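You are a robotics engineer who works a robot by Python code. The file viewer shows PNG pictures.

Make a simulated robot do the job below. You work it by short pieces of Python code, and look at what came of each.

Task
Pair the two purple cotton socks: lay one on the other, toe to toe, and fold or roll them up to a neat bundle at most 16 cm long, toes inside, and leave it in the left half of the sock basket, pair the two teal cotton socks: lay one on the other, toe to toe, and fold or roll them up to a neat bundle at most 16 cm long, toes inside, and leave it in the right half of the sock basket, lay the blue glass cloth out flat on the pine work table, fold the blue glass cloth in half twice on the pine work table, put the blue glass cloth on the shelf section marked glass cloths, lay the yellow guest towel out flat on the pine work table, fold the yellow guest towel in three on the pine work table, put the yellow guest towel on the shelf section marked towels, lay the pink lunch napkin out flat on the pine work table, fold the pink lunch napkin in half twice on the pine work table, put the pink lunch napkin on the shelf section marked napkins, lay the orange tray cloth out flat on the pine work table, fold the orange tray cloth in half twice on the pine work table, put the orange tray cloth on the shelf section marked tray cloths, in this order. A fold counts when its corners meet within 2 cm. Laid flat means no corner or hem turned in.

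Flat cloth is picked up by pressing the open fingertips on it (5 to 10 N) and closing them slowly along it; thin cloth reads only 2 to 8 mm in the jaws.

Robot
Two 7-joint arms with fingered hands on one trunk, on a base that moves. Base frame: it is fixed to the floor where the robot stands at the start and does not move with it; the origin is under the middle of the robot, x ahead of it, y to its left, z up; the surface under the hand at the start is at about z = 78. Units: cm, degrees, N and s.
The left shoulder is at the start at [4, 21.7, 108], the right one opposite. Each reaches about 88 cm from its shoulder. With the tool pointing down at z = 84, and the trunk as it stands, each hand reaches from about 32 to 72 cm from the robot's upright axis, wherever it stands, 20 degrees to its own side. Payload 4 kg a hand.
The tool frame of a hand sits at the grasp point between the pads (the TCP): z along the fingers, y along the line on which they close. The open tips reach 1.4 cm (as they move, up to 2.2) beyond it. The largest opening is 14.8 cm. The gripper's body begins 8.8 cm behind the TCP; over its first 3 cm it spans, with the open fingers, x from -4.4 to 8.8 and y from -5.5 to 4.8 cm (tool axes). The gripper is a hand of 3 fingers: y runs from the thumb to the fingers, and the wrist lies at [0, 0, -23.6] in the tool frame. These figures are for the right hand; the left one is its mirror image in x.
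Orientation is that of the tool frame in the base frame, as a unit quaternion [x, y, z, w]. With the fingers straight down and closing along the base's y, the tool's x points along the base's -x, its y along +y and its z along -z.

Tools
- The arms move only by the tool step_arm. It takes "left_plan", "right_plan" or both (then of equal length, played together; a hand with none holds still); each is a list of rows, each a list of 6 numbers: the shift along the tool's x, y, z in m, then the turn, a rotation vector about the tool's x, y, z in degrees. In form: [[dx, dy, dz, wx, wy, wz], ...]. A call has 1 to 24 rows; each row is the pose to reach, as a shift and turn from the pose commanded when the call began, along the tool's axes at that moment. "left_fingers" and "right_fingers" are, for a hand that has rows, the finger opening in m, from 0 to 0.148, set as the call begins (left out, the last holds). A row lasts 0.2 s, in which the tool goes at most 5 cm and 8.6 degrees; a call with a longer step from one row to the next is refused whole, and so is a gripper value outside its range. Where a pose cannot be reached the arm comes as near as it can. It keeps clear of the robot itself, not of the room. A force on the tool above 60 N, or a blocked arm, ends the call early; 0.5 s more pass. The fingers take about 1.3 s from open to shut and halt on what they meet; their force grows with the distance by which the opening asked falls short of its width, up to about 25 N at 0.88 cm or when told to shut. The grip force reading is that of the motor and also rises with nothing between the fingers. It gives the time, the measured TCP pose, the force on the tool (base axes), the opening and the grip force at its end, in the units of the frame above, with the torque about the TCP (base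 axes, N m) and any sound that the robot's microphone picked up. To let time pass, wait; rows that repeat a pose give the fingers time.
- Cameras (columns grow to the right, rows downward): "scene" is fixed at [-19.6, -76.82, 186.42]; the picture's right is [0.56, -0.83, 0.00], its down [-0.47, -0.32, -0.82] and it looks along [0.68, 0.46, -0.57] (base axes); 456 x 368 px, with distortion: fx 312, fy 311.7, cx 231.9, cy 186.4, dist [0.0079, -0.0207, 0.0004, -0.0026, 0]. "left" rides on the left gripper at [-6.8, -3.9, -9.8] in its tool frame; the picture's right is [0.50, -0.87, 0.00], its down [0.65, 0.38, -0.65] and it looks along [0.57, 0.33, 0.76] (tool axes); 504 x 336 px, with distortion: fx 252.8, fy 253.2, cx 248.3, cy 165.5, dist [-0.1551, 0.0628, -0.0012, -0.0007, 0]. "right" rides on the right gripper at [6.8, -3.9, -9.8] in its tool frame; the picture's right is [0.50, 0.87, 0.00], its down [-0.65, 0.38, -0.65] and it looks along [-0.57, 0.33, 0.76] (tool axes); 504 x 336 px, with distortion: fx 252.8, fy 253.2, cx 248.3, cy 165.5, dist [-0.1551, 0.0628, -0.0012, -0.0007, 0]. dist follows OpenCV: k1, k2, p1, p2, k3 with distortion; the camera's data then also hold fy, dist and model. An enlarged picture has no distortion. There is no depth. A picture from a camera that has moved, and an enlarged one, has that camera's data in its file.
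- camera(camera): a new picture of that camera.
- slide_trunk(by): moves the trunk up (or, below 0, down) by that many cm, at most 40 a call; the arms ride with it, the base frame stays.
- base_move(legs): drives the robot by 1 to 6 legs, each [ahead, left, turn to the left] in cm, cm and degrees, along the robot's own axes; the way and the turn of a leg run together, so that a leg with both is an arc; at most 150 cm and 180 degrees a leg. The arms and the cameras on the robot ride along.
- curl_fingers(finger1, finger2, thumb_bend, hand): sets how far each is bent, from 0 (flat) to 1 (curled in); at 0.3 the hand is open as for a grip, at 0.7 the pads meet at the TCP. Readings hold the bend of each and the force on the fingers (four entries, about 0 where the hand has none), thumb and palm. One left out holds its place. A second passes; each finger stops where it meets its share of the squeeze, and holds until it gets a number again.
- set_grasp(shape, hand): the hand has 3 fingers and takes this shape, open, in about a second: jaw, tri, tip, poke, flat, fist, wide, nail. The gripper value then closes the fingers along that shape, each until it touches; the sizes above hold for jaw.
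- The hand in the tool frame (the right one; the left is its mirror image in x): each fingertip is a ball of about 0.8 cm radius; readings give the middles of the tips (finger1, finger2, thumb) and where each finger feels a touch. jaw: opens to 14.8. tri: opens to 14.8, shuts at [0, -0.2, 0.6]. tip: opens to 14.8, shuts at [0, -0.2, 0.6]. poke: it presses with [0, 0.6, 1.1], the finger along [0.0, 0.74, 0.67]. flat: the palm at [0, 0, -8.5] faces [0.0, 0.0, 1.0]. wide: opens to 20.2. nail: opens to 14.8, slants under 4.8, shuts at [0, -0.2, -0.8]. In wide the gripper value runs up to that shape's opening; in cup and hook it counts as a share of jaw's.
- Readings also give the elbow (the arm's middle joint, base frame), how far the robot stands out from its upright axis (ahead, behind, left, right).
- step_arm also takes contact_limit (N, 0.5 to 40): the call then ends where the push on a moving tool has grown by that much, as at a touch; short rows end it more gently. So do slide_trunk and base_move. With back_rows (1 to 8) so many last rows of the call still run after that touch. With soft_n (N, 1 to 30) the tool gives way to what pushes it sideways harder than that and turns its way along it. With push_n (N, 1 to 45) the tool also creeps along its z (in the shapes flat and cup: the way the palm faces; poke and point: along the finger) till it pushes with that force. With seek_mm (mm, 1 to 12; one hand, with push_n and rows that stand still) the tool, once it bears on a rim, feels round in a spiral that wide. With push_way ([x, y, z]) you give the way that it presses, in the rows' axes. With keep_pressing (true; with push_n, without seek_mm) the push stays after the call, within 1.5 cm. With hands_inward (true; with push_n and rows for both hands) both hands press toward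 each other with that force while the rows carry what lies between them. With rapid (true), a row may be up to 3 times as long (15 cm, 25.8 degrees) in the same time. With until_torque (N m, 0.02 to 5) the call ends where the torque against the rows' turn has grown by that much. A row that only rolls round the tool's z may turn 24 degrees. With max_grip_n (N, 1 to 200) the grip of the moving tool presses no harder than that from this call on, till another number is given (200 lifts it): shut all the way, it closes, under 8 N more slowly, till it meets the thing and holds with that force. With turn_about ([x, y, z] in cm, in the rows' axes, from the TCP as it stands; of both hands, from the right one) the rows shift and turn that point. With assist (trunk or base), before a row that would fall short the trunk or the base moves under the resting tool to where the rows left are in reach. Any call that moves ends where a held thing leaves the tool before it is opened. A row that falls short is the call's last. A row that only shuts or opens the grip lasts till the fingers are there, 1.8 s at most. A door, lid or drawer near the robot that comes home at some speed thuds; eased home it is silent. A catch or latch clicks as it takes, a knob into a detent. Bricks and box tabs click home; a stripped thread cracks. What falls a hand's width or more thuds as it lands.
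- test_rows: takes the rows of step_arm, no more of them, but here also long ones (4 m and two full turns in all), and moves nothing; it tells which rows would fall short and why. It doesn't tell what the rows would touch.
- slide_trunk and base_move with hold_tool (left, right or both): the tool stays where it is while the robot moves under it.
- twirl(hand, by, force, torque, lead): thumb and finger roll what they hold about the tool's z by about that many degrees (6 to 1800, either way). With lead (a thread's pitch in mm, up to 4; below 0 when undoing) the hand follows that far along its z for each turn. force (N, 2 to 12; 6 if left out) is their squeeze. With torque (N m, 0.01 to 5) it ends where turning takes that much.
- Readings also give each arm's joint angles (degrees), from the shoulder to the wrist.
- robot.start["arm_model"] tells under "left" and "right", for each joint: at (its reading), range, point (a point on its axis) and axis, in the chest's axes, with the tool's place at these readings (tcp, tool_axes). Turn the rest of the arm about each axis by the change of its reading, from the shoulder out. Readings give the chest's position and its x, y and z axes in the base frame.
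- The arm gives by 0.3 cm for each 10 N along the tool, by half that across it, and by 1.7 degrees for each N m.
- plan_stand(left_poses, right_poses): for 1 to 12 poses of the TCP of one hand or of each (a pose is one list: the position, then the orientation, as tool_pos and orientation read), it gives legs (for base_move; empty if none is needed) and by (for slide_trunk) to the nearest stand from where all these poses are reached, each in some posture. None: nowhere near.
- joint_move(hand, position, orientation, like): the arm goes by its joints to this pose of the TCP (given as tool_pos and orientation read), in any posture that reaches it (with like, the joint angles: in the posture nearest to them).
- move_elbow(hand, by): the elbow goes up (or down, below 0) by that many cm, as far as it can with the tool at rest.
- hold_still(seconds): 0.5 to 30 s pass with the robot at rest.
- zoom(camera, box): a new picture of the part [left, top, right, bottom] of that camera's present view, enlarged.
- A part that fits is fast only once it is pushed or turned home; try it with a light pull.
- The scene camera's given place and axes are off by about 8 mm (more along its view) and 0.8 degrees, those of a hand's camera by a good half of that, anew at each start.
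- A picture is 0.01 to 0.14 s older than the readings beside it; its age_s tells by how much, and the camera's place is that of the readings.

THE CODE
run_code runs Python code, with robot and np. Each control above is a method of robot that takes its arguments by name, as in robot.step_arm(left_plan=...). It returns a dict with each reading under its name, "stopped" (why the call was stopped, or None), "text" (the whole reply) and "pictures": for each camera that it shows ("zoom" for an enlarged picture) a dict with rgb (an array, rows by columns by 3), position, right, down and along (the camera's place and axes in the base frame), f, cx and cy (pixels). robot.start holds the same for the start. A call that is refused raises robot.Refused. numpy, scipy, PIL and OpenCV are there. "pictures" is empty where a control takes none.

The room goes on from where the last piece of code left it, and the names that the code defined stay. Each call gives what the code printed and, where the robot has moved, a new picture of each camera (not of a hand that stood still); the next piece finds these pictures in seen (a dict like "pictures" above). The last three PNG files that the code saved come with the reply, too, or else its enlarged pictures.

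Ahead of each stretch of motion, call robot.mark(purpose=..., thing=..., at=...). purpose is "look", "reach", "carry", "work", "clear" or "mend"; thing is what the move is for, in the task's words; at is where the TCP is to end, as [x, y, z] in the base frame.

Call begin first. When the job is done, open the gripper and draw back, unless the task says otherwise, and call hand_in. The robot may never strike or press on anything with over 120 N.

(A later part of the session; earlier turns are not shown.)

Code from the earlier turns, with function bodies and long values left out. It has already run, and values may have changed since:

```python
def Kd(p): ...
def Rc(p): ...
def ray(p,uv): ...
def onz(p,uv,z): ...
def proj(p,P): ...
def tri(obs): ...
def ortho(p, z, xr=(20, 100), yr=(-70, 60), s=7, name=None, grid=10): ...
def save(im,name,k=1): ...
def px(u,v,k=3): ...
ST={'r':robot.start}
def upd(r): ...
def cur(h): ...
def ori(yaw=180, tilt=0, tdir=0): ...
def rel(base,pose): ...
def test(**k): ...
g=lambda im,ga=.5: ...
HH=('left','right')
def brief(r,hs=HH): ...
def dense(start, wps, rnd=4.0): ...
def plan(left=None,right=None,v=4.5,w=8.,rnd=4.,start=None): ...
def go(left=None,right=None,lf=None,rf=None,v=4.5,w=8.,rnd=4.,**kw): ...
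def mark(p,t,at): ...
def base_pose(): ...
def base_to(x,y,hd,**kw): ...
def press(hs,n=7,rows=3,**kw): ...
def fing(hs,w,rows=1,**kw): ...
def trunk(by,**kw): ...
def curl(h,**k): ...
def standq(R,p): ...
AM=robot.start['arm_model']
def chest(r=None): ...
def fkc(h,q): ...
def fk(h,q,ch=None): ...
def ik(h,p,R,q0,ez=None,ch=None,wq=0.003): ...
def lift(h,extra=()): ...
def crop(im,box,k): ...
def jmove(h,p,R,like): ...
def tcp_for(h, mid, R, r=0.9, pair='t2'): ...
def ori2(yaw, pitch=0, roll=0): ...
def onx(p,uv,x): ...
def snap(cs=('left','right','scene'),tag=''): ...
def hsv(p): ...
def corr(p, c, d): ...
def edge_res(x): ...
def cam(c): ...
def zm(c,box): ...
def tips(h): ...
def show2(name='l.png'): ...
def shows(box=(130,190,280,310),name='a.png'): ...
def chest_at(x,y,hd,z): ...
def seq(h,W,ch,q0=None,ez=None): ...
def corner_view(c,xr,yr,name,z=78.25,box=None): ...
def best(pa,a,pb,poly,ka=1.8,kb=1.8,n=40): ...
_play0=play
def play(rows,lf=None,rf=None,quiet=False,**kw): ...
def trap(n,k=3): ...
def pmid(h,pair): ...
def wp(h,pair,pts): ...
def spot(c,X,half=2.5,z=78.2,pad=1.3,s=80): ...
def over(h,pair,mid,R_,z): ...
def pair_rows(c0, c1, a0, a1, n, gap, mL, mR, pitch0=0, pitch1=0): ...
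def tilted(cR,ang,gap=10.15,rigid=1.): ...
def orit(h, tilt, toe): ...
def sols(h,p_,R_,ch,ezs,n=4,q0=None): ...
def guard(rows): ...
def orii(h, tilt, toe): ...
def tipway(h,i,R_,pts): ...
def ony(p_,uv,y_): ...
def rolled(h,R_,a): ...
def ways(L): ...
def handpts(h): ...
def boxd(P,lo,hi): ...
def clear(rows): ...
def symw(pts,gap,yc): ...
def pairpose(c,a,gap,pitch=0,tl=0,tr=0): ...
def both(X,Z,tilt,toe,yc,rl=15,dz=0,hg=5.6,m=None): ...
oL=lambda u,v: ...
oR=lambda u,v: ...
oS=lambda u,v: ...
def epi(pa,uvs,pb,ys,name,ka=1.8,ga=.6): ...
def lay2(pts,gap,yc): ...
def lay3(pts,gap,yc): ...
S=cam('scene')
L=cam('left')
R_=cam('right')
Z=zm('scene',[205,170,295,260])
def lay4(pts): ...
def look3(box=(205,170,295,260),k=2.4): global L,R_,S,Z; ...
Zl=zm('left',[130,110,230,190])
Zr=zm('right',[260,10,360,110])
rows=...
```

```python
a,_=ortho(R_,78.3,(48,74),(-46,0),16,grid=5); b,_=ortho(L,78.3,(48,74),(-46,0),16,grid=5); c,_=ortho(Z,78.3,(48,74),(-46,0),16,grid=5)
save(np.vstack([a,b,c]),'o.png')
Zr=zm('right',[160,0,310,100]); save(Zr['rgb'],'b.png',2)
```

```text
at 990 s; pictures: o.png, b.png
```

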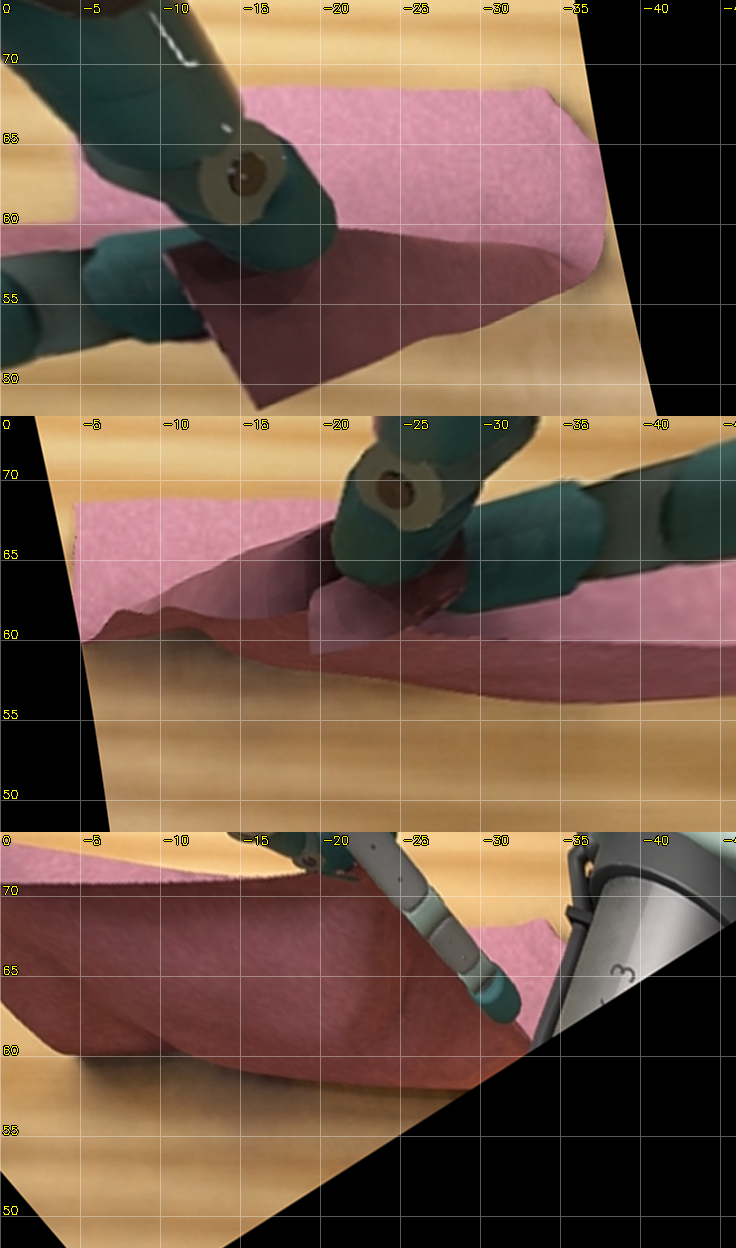

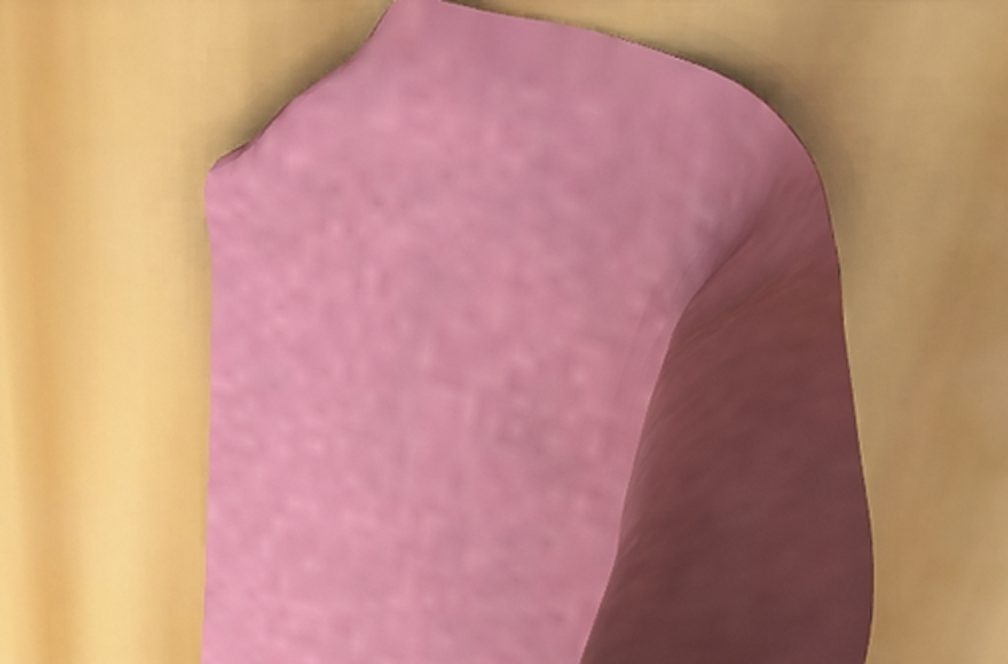

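```python
rows=plan(**lay4([(58.5,104.5,18,23.8,-18.5,222,165),(60.3,106.3,20,23.8,-12.5,222,170)]),v=2.2,w=6,rnd=3)
clear(rows); print(len(rows['left'])); t=test(**rows)
mark('mend','pink lunch napkin',(60,-12.5,106.3))
_play0(rows); look3((185,170,285,260))
```

```text
7
every row is in reach
left fingertips at the last pose, as now bent (base frame): [[52.2, 2.3, 103.6], [60.1, -1.6, 106.2], [60.4, 0.0, 106.5]]
right fingertips at the last pose, as now bent (base frame): [[55.0, -31.7, 104.6], [59.8, -24.0, 106.0], [60.8, -25.1, 106.7]]
L p [60.09, -0.43, 106.45] F [-0.2, -2.0, -0.6] w 7.59 g 0.1 q [95, 45, -85, 101, -134, 104, 65] el [34, 21, 125]
R p [60.39, -24.94, 106.84] F [0.1, 1.5, 0.0] w 7.51 g 0.1 q [101, 12, -93, 88, -130, 102, 54] el [42, -51, 129]
at 992 s; pictures: scene, right, left, z.png, l.png, r.png
```

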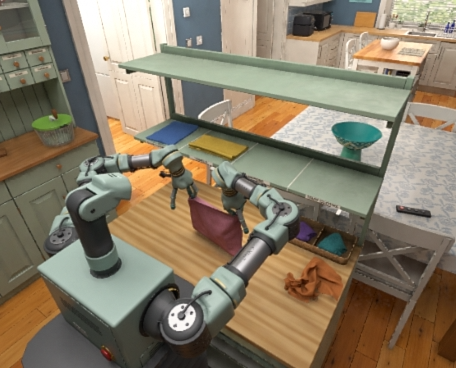

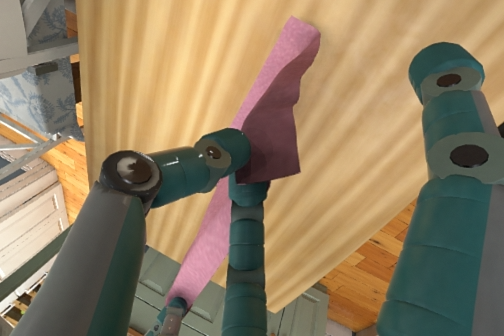

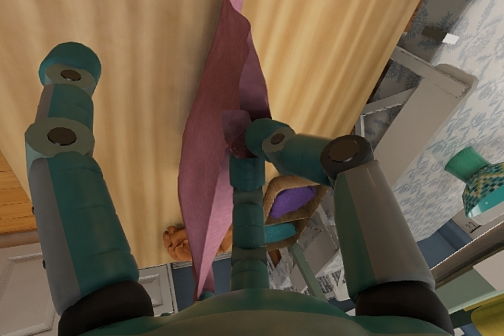

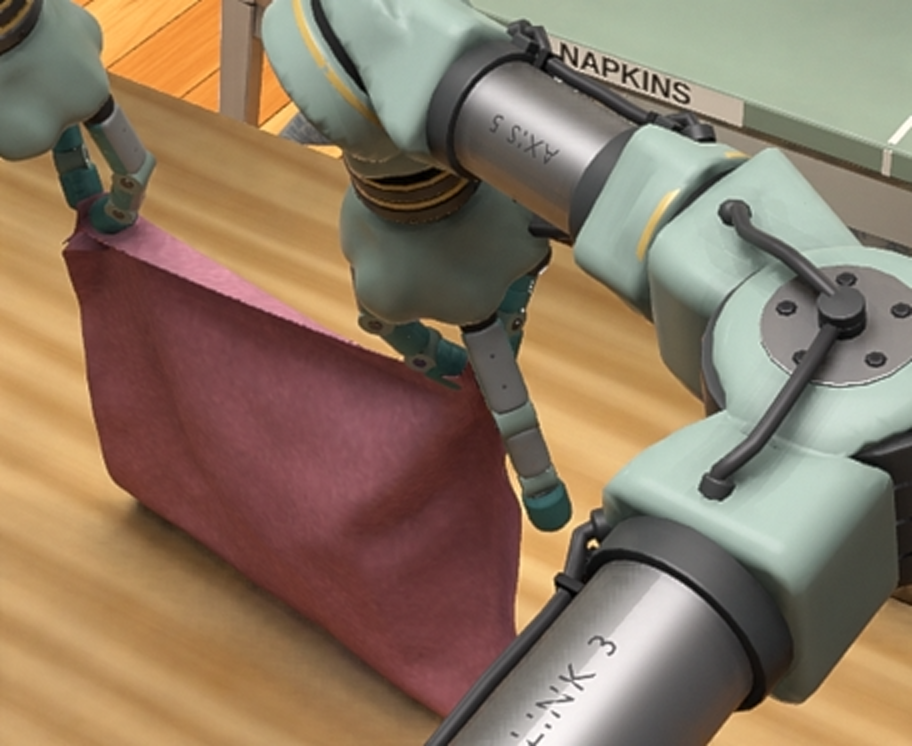

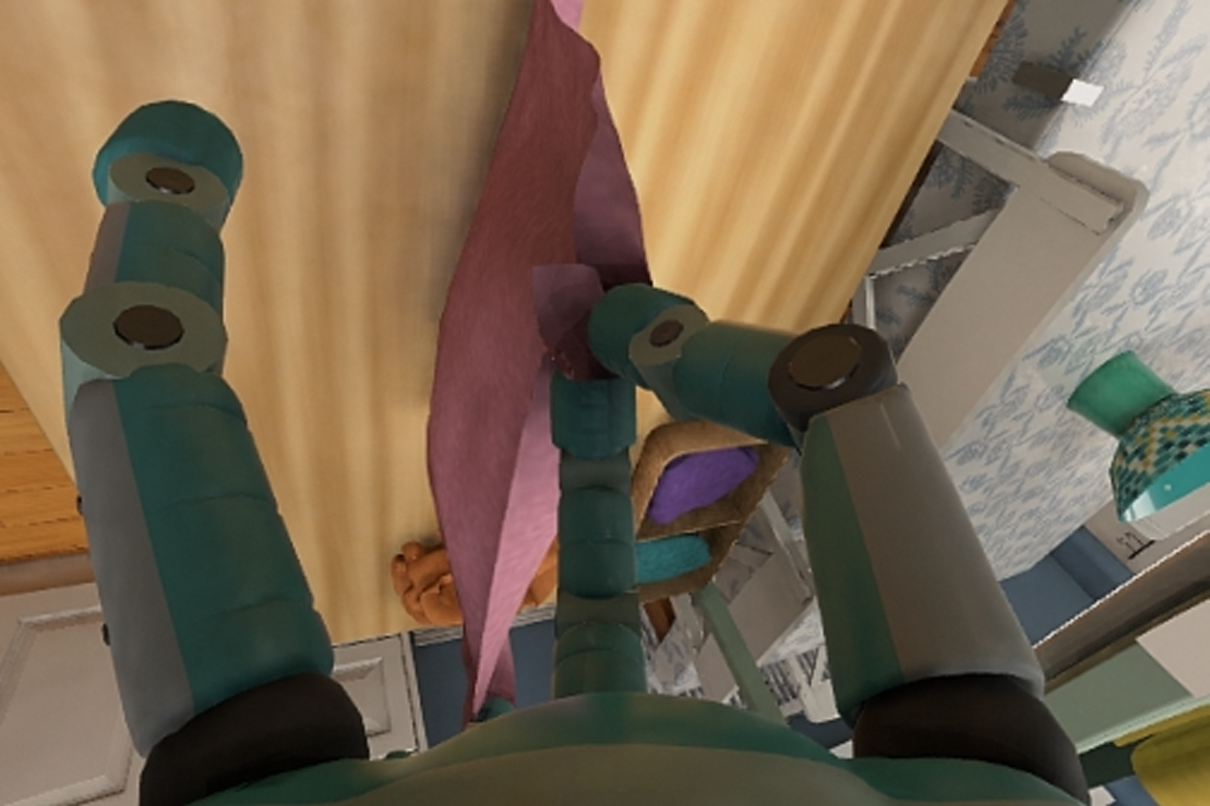

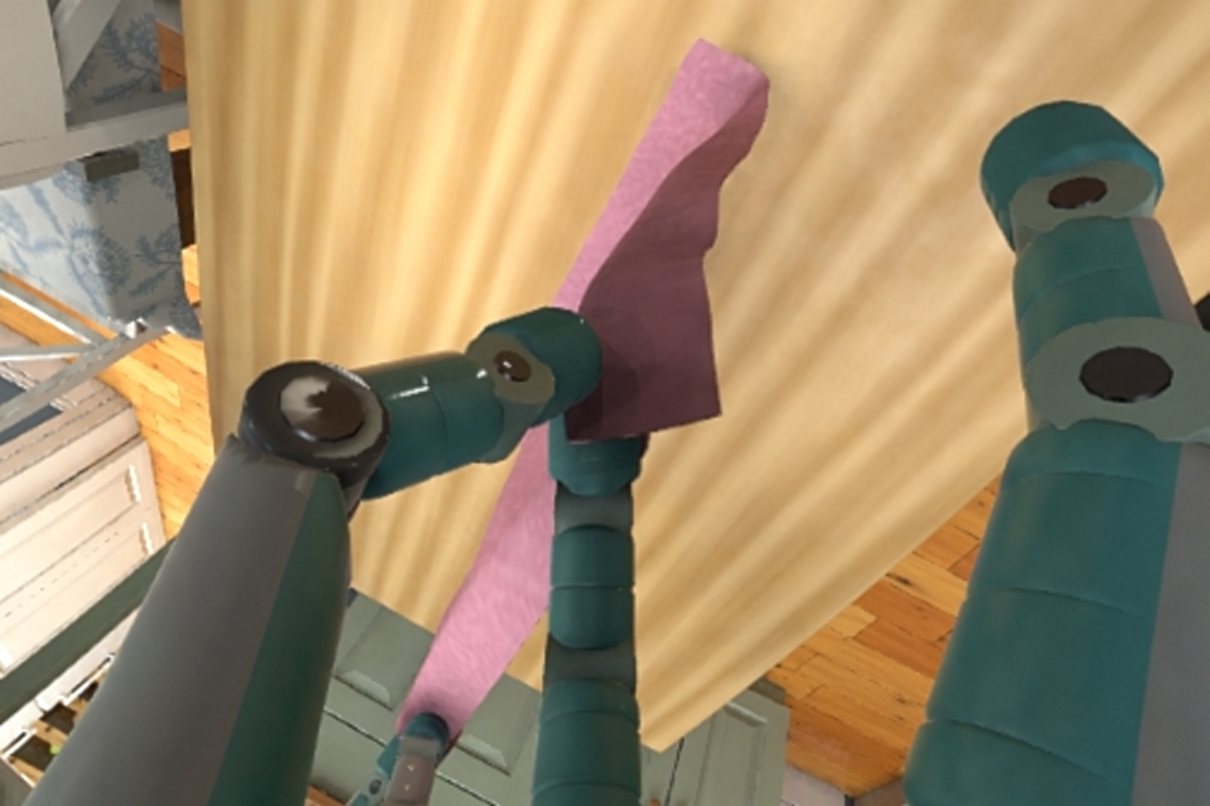

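```python
print(onz(R_,[px(700,39,2.4),px(620,190,2.4),px(560,290,2.4)],78.3).round(1), onz(L,[px(583,5,2.4)],78.3).round(1))
rows=plan(**lay4([(53,98.8,13,23.8,-12.5,222,165),(44,89.5,7,23.8,-12.5,225,155),(38,83.5,3,24,-12.5,228,145)]),v=2.6,w=6,rnd=3)
clear(rows); print(len(rows['left'])); t=test(**rows)
```

```text
[[ 65.2 -28.6  78.3]
 [ 66.1 -18.5  78.3]
 [ 67.5  -9.7  78.3]] [[68.9  2.5 78.3]]
left table [23.6, 22.2, 20.7, 19.2, 17.7, 16.1, 14.5, 12.9, 11.3, 9.7, 8.1, 6.7, 5.3, 4.6]
right table [24.9, 23.2, 21.6, 19.9, 18.3, 16.6, 14.9, 13.3, 11.6, 9.9, 8.3, 6.7, 5.3, 4.5]
14
every row is in reach
left fingertips at the last pose, as now bent (base frame): [[29.0, 1.8, 83.5], [37.7, -1.2, 83.7], [37.9, 0.3, 83.9]]
right fingertips at the last pose, as now bent (base frame): [[29.8, -28.7, 83.2], [37.6, -23.8, 83.3], [38.1, -25.3, 83.5]]
at 992 s; pictures: scene
```

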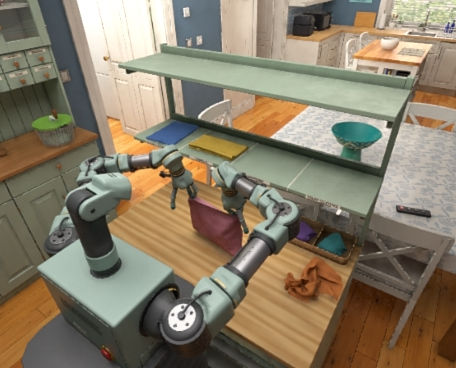

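```python
def lay5(pts):
    # (xl,xr,z,pitch,gap,yc,yawL,yawR)
    o={'left':[],'right':[]}
    for xl,xr,z_,pt,gp,yc,yl,yr in pts:
        dy=np.sqrt(gp**2-(xl-xr)**2)/2
        o['left']+=wp('left','t2',[((xl,yc+dy,z_),ori2(yl,pt))]); o['right']+=wp('right','t2',[((xr,yc-dy,z_),ori2(yr,pt))])
    return o
rows=plan(**lay5([(62,64,108,22,23.8,-12.5,222,170),(63.3,66.3,108.2,23,23.8,-12.5,224,172)]),v=1.5,w=6,rnd=2)
clear(rows); print(len(rows['left'])); t=test(**rows)
mark('work','pink lunch napkin',(65,-12.5,108.2))
_play0(rows); look3((185,165,285,255))
```

```text
right shelf [9.5, 8.3, 7.2, 6.0, 4.8, 4.3]
6
every row is in reach
left fingertips at the last pose, as now bent (base frame): [[55.1, 2.1, 105.2], [63.0, -1.5, 108.3], [63.3, 0.1, 108.5]]
right fingertips at the last pose, as now bent (base frame): [[61.1, -31.7, 106.2], [65.6, -23.8, 107.8], [66.6, -24.9, 108.5]]
L p [62.87, -0.29, 108.81] F [0.5, -1.2, -0.1] w 7.59 g 0.2 q [97, 43, -84, 96, -135, 104, 64] el [35, 20, 126]
R p [66.01, -24.67, 108.49] F [-0.7, 1.6, -1.2] w 7.51 g 0.2 q [102, 9, -94, 74, -129, 98, 44] el [42, -49, 129]
at 994 s; pictures: scene, right, left, z.png, l.png, r.png
```

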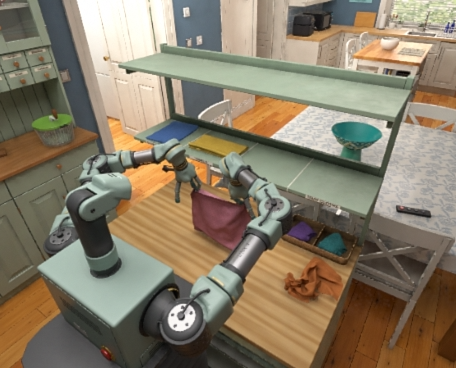

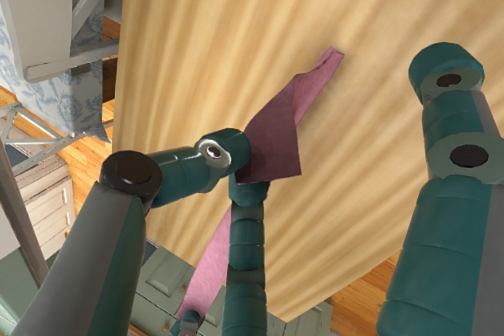

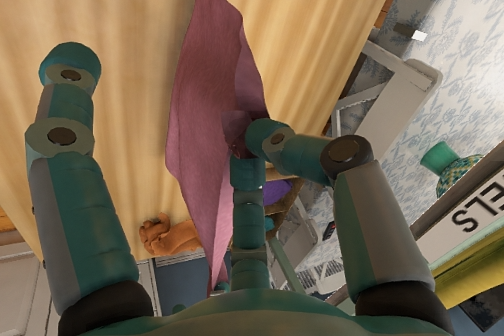

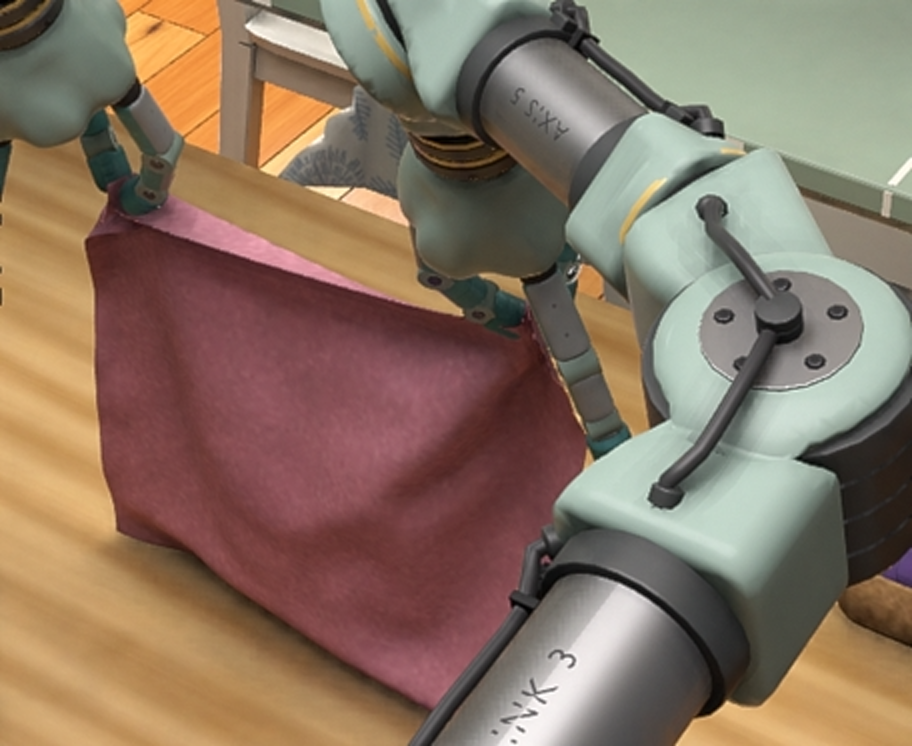

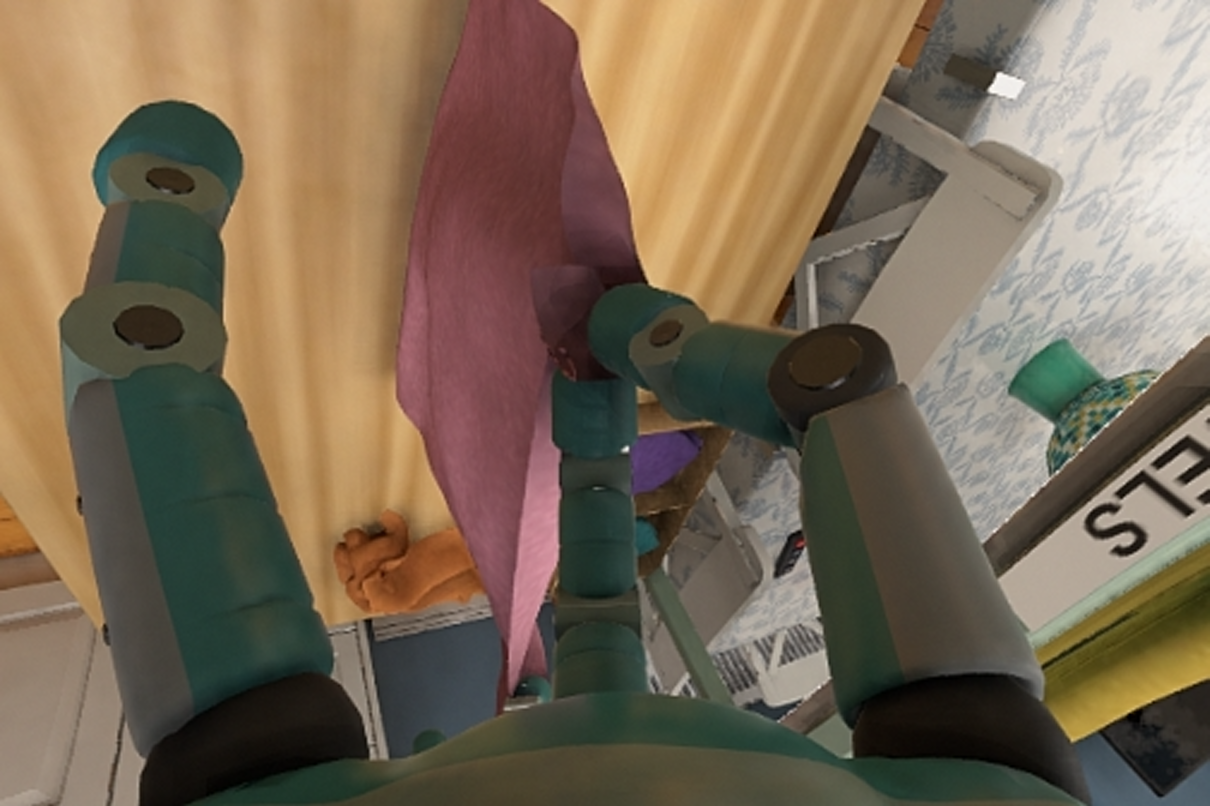

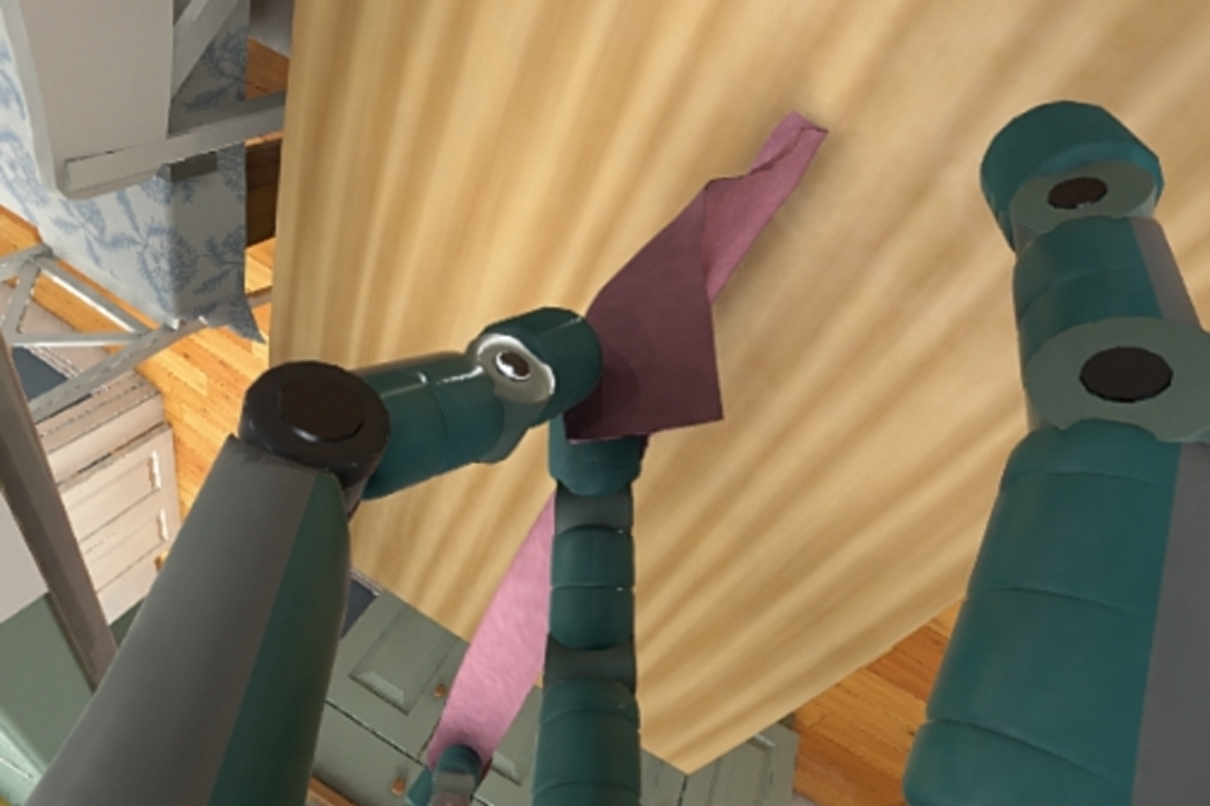

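```python
Zr=zm('right',[270,25,370,135]); save(Zr['rgb'],'b.png',2)
print(onz(R_,[px(795,111,2.4),px(828,131,2.4),px(714,300,2.4)],78.4).round(1))
print(onz(Z,[px(117,531,2),px(185,550,2),px(300,630,2),px(435,706,2)],78.4).round(1))
```

```text
[[ 65.7 -27.3  78.4]
 [ 63.4 -27.2  78.4]
 [ 64.1 -14.1  78.4]]
[[ 66.4   5.5  78.4]
 [ 67.3   1.   78.4]
 [ 65.5  -8.9  78.4]
 [ 64.7 -18.8  78.4]]
at 995 s; pictures: b.png
```

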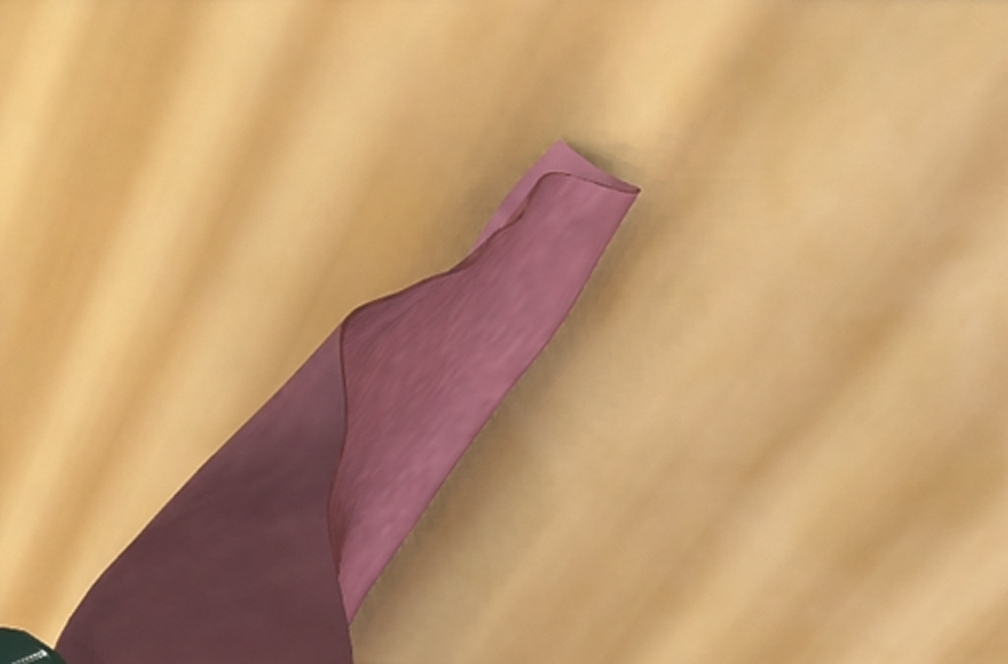

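```python
rows=plan(**lay5([(66,67.6,110.8,25,23.8,-14,224,176)]),v=1.3,w=6,rnd=2)
clear(rows); print(len(rows['left'])); t=test(**rows)
mark('work','pink lunch napkin',(66.8,-14,110.8))
_play0(rows); look3((190,160,290,250))
Zr=zm('right',[240,5,370,135]); save(Zr['rgb'],'r.png',2)
```

```text
right shelf [4.2, 3.7, 3.2, 3.0]
4
every row is in reach
left fingertips at the last pose, as now bent (base frame): [[58.0, 0.7, 107.2], [65.8, -2.9, 110.6], [66.0, -1.4, 110.8]]
right fingertips at the last pose, as now bent (base frame): [[63.2, -33.8, 109.1], [67.0, -25.5, 110.6], [68.1, -26.5, 111.3]]
L p [65.71, -1.83, 111.13] F [0.2, -2.3, -0.5] w 7.59 g 0.0 q [99, 39, -84, 90, -135, 103, 62] el [36, 17, 127]
R p [67.49, -26.31, 111.52] F [0.1, 1.9, -0.7] w 7.53 g 0.1 q [104, 10, -94, 72, -128, 98, 38] el [41, -50, 131]
at 998 s; pictures: scene, right, left, z.png, l.png, r.png
```

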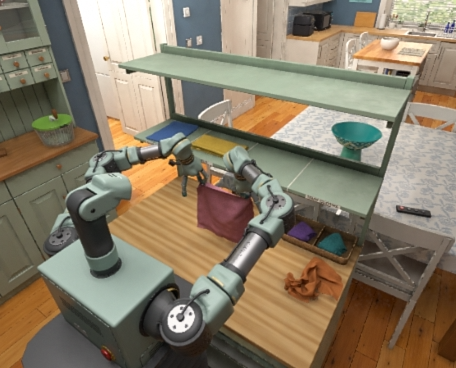

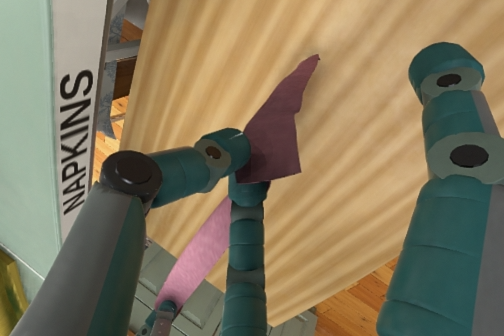

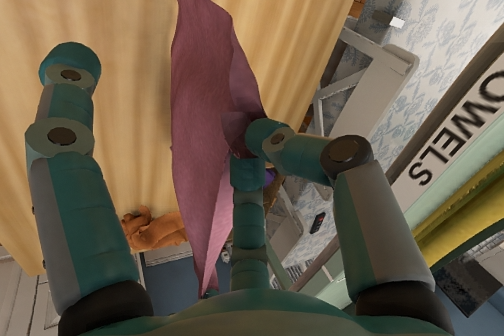

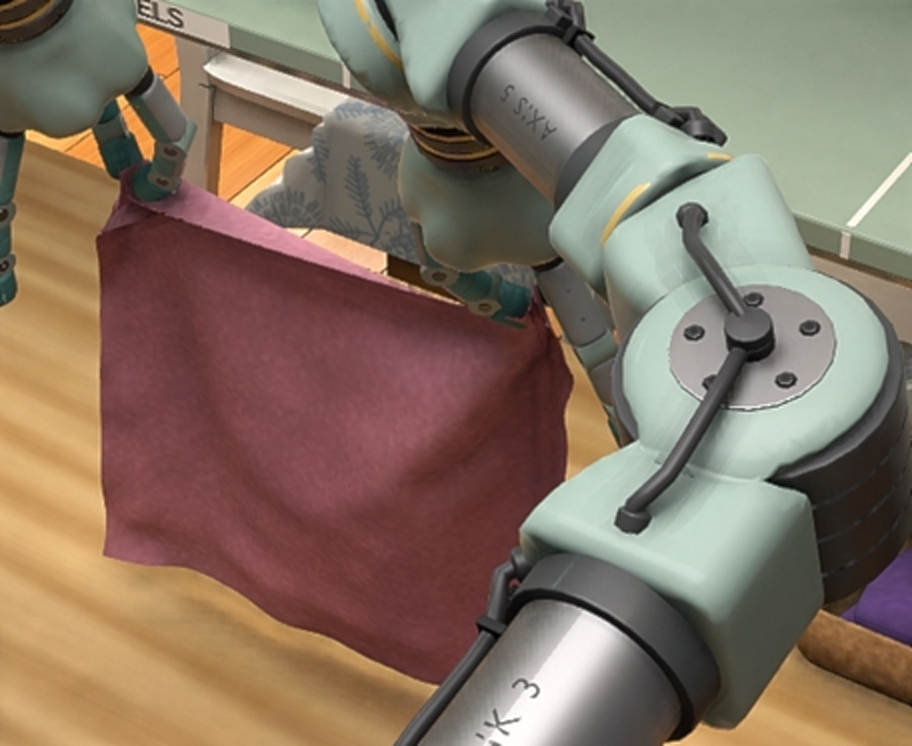

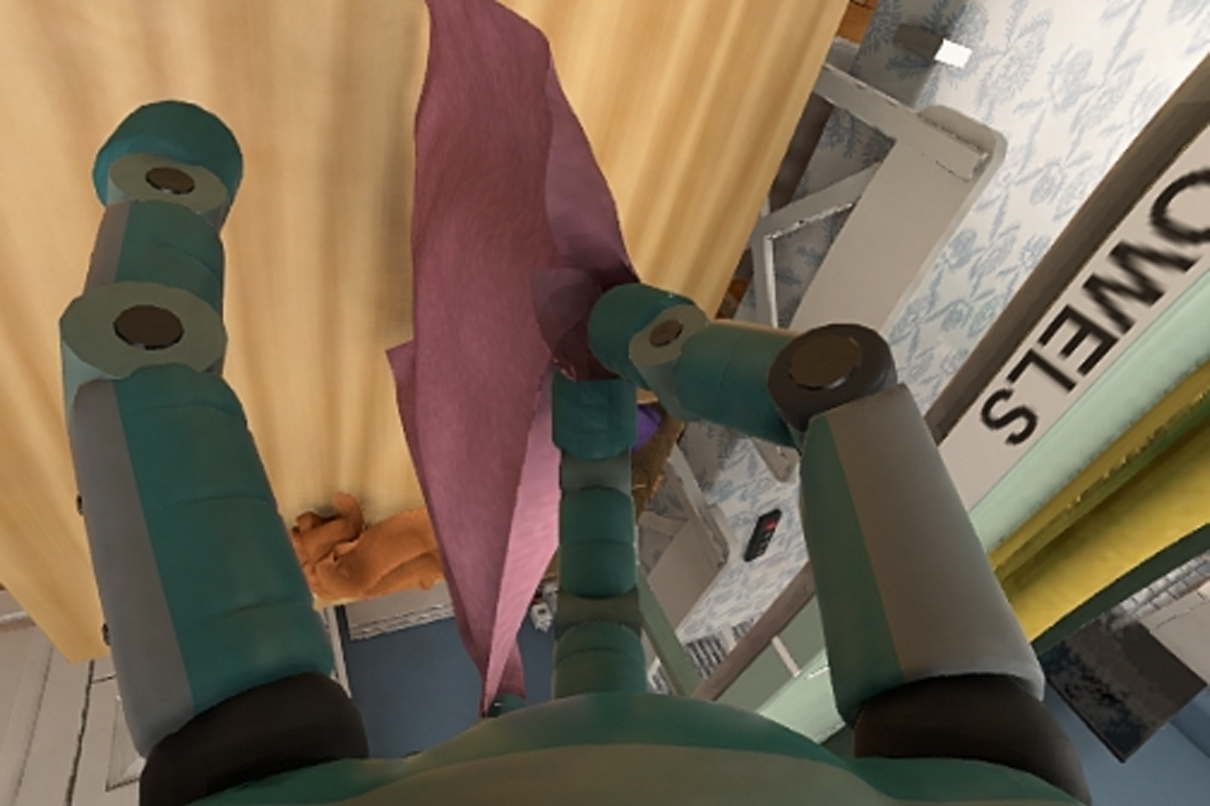

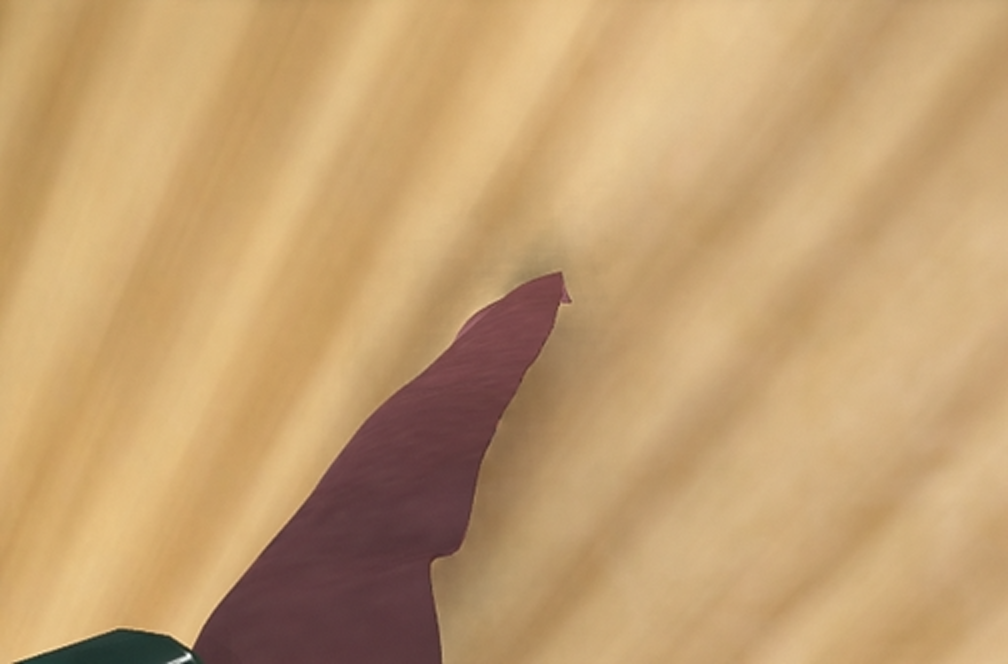

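```python
rows=plan(**lay5([(65.8,67.4,109.4,24,23.8,-12,224,176),(64.6,66,108.2,23,23.8,-7,224,174),(62.3,63.3,106.3,20,23.8,-3.5,222,170)]),v=1.8,w=6,rnd=2)
clear(rows); print(len(rows['left'])); t=test(**rows)
mark('work','pink lunch napkin',(63,-3.5,106.3))
_play0(rows); look3((175,160,275,250))
Zr=zm('right',[240,5,370,135]); save(Zr['rgb'],'r.png',2)
```

```text
right shelf [3.1, 3.3, 3.7, 4.2, 4.9, 5.9, 7.0, 7.5]
8
every row is in reach
left fingertips at the last pose, as now bent (base frame): [[54.0, 11.6, 103.5], [62.0, 7.7, 106.1], [62.3, 9.2, 106.4]]
right fingertips at the last pose, as now bent (base frame): [[57.9, -22.8, 104.5], [62.7, -15.0, 106.0], [63.7, -16.1, 106.6]]
L p [61.9, 8.97, 106.6] F [0.9, -2.2, 0.1] w 7.59 g 0.1 q [95, 53, -85, 93, -131, 100, 52] el [30, 24, 124]
R p [63.24, -16.05, 106.73] F [-0.2, 2.4, -0.6] w 7.53 g 0.0 q [100, -4, -94, 65, -128, 100, 49] el [41, -41, 128]
at 1002 s; pictures: scene, right, left, z.png, l.png, r.png
```

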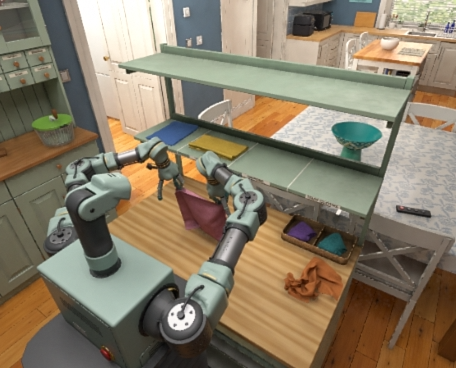

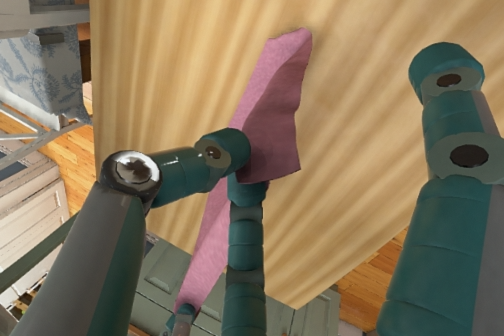

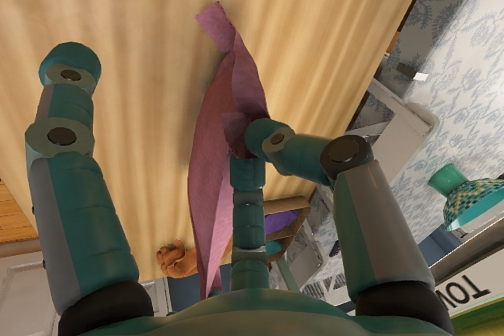

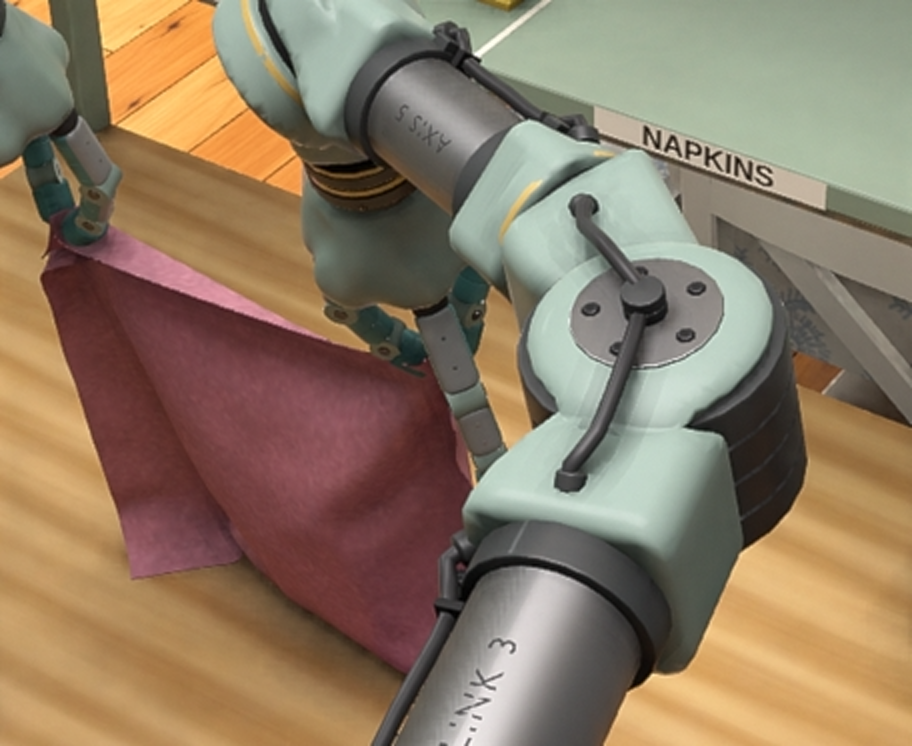

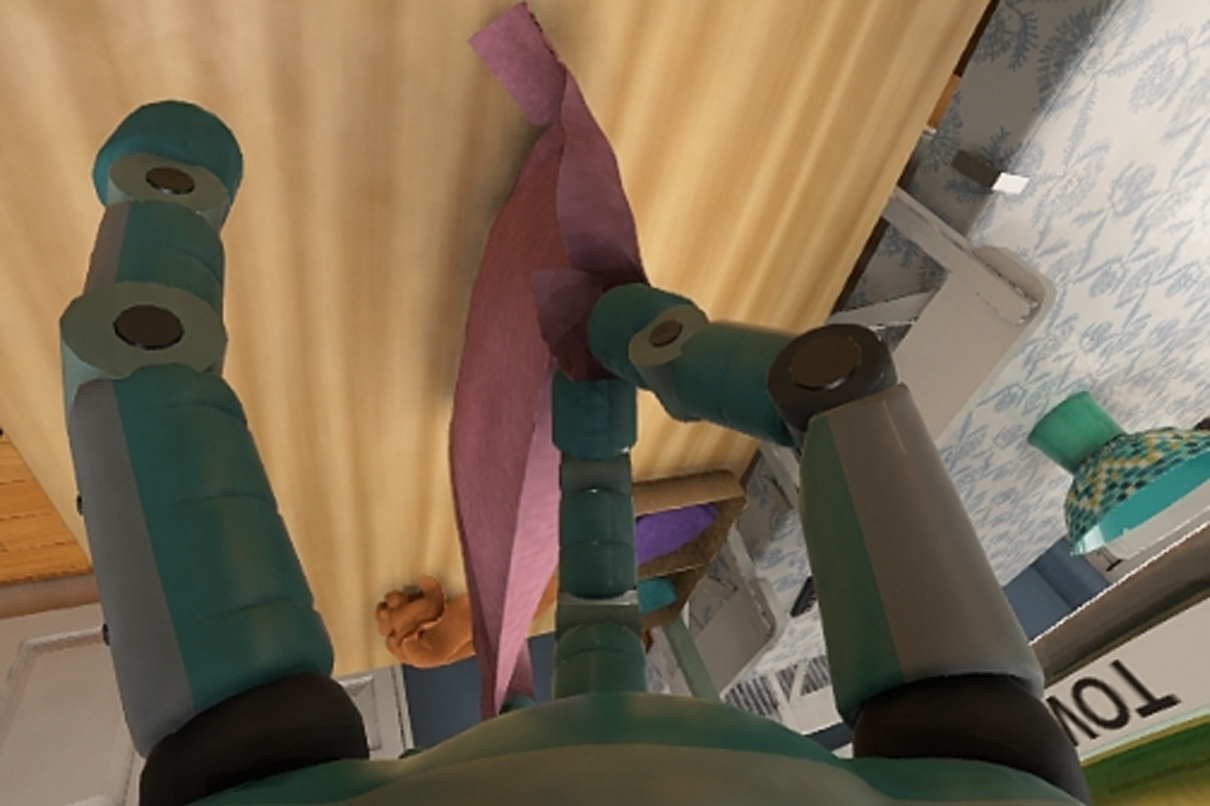

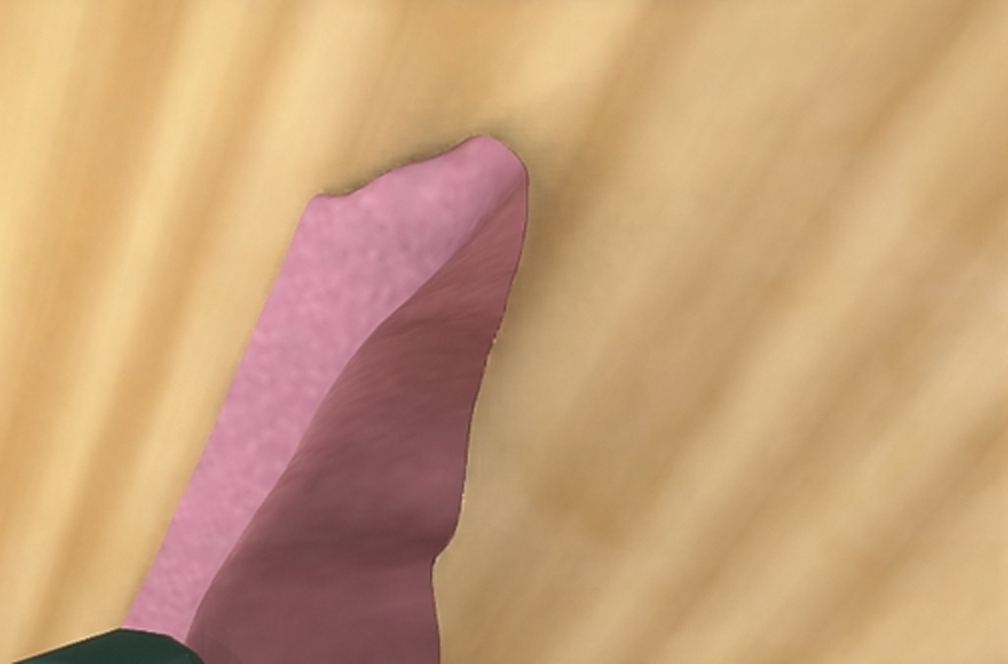

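```python
def lay6(pts):
    # (cx,cy,z,a,pitch,gap,dyl,dyr): a = heading from left pinch to right pinch
    o={'left':[],'right':[]}
    for cx,cy,z_,a,pt,gp,dl,dr in pts:
        u=np.array([np.cos(np.radians(a)),np.sin(np.radians(a)),0]); c=np.array([cx,cy,z_])
        o['left']+=wp('left','t2',[(c-u*gp/2,ori2(240-dl+a-270,pt))]); o['right']+=wp('right','t2',[(c+u*gp/2,ori2(120+dr+a-270,pt))])
    return o
print(ST['r']['robot x, y, heading'],ST['r']['chest position'])
print({h:[j['range'] for j in robot.start['arm_model'][h]['joints']] if 'joints' in robot.start['arm_model'][h] else robot.start['arm_model'][h].keys() for h in HH})
```

```text
[2.05, -24.34, 0.3] [2.42, -24.49, 122.09]
{'left': dict_keys(['at', 'range', 'point', 'axis', 'slides', 'tcp', 'tool_axes']), 'right': dict_keys(['at', 'range', 'point', 'axis', 'slides', 'tcp', 'tool_axes'])}
at 1002 s; pictures: none, as the robot has not moved
```

```python
print(AM['left']['range'],AM['right']['range'])
def chk(rows,ch,step=3):
    out={}
    for h,v in rows.items():
        s=seq(h,v[::step]+[v[-1]],ch); out[h]=s
        print(h,'err',[round(e,1) for q,e,p in s])
        print('   q',[np.round(q).astype(int).tolist() for q,e,p in s[::max(1,len(s)//5)]+[s[-1]]])
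    if len(out)==2:
        dm=[]
        for (ql,_,pl),(qr,_,pr),(tl,_),(tr_,_) in zip(out['left'],out['right'],rows['left'][::step]+[rows['left'][-1]],rows['right'][::step]+[rows['right'][-1]]):
            A=np.vstack([np.linspace(pl[3],pl[5],8),np.linspace(pl[5],tl,6)]);B=np.vstack([np.linspace(pr[3],pr[5],8),np.linspace(pr[5],tr_,6)])
            dm.append(round(float(np.linalg.norm(A[:,None]-B[None],axis=2).min()),1))
        print('arm gap',dm)
    return out
A=[(58,-10,112,255,20,23.8,15,40),(52,-27,112,200,15,23.8,15,40),(51.5,-33,111,180,15,23.8,15,40),(51.5,-27,107,180,12,23.8,15,40),(51.5,-15,101,180,10,23.8,15,40),(51.5,0,87,180,4,23.8,15,30),(51.5,6,80.5,180,0,24,10,20)]
rowsA=plan(**lay6(A)); print(len(rowsA['left'])); o=chk(rowsA,chest_at(2.05,-24.3,0,122)); clear(rowsA)
B=[(58,0,112,285,20,23.8,15,40),(52,2,112,340,15,23.8,15,40),(51.5,3,111,360,15,23.8,15,40),(51.5,-3,107,360,12,23.8,15,40),(51.5,-15,101,360,10,23.8,15,40),(51.5,-30,87,360,4,23.8,15,30),(51.5,-36,80.5,360,0,24,10,20)]
rowsB=plan(**lay6(B)); o=chk(rowsB,chest_at(2.05,-24.3,0,122))
```

```text
[[-66.0, 170.0], [-23.0, 147.0], [-147.0, 147.0], [2.0, 144.0], [-164.0, 164.0], [-164.0, 164.0], [-172.0, 172.0]] [[-66.0, 170.0], [-23.0, 147.0], [-147.0, 147.0], [2.0, 144.0], [-164.0, 164.0], [-164.0, 164.0], [-172.0, 172.0]]
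25
left err [0.0, 0.0, 0.0, 0.0, 0.0, 0.0, 0.0, 0.0, 0.0, 0.0]
   q [[104, 51, -98, 92, -122, 93, 54], [105, 29, -92, 87, -124, 105, 29], [103, -5, -90, 54, -126, 108, -18], [92, 23, -97, 75, -122, 96, -22], [78, 28, -105, 48, -107, 81, -43], [79, 28, -107, 48, -105, 80, -43]]
right err [0.0, 0.0, 0.0, 0.0, 0.0, 0.0, 0.0, 1.3, 7.7, 7.7]
   q [[100, -1, -92, 70, -131, 103, 54], [103, 17, -81, 111, -134, 123, 112], [101, 26, -76, 132, -129, 127, 169], [78, -8, -81, 101, -157, 133, 169], [53, -20, -76, 66, -161, 105, 169], [53, -20, -76, 66, -161, 105, 169]]
arm gap [24.8, 24.2, 21.5, 22.5, 19.7, 19.4, 17.6, 14.9, 17.1, 17.1]
left shelf [9.5, 9.4, 9.5, 9.4, 8.9, 8.4, 7.9, 7.5, 7.1, 6.8, 6.7, 6.2, 5.6, 3.5, 2.1, 1.8, 1.7, 2.7, 5.0, 7.8, 10.7, 13.3, 16.1, 19.2, 20.7]
left table [25.6, 27.5, 29.3, 30.5, 31.1, 31.4, 31.8, 32.2, 32.6, 32.8, 32.6, 32.3, 31.7, 29.5, 27.3, 25.3, 23.3, 21.0, 18.1, 15.1, 12.2, 9.2, 6.1, 2.9, 1.5]
right table [26.4, 27.9, 29.4, 30.2, 30.4, 30.5, 30.5, 30.6, 30.8, 31.0, 31.1, 30.9, 30.5, 28.6, 26.5, 24.6, 22.7, 20.4, 17.7, 14.9, 12.0, 9.2, 6.2, 3.0, 1.5]
left err [0.0, 0.0, 0.0, 0.0, 0.0, 0.1, 3.4, 4.6, 4.8]
   q [[105, 54, -98, 95, -122, 93, 60], [117, 63, -103, 110, -120, 101, 85], [120, 65, -102, 122, -119, 107, 116], [120, 66, -98, 132, -117, 110, 147], [91, 55, -66, 138, -133, 132, 169], [75, 30, -63, 136, -161, 154, 169], [68, 16, -70, 118, -161, 143, 169], [61, 1, -77, 93, -161, 130, 169], [56, -7, -77, 76, -161, 123, 169], [56, -7, -77, 76, -161, 123, 169]]
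right err [0.0, 0.0, 1.6, 4.8, 5.9, 0.0, 0.0, 0.0, 0.0]
   q [[100, -5, -92, 62, -130, 102, 45], [104, -14, -90, 49, -128, 106, 25], [104, -20, -90, 39, -124, 103, -1], [104, -20, -90, 41, -121, 97, -20], [100, -20, -90, 42, -122, 93, -35], [97, -19, -99, 31, -115, 100, -51], [90, 0, -100, 54, -117, 93, -38], [83, 9, -105, 55, -113, 84, -35], [80, 10, -109, 47, -106, 80, -36], [80, 10, -109, 47, -106, 80, -36]]
arm gap [24.9, 22.8, 21.6, 22.5, 20.0, 16.9, 16.2, 13.1, 11.3]
at 1002 s; pictures: none, as the robot has not moved
```

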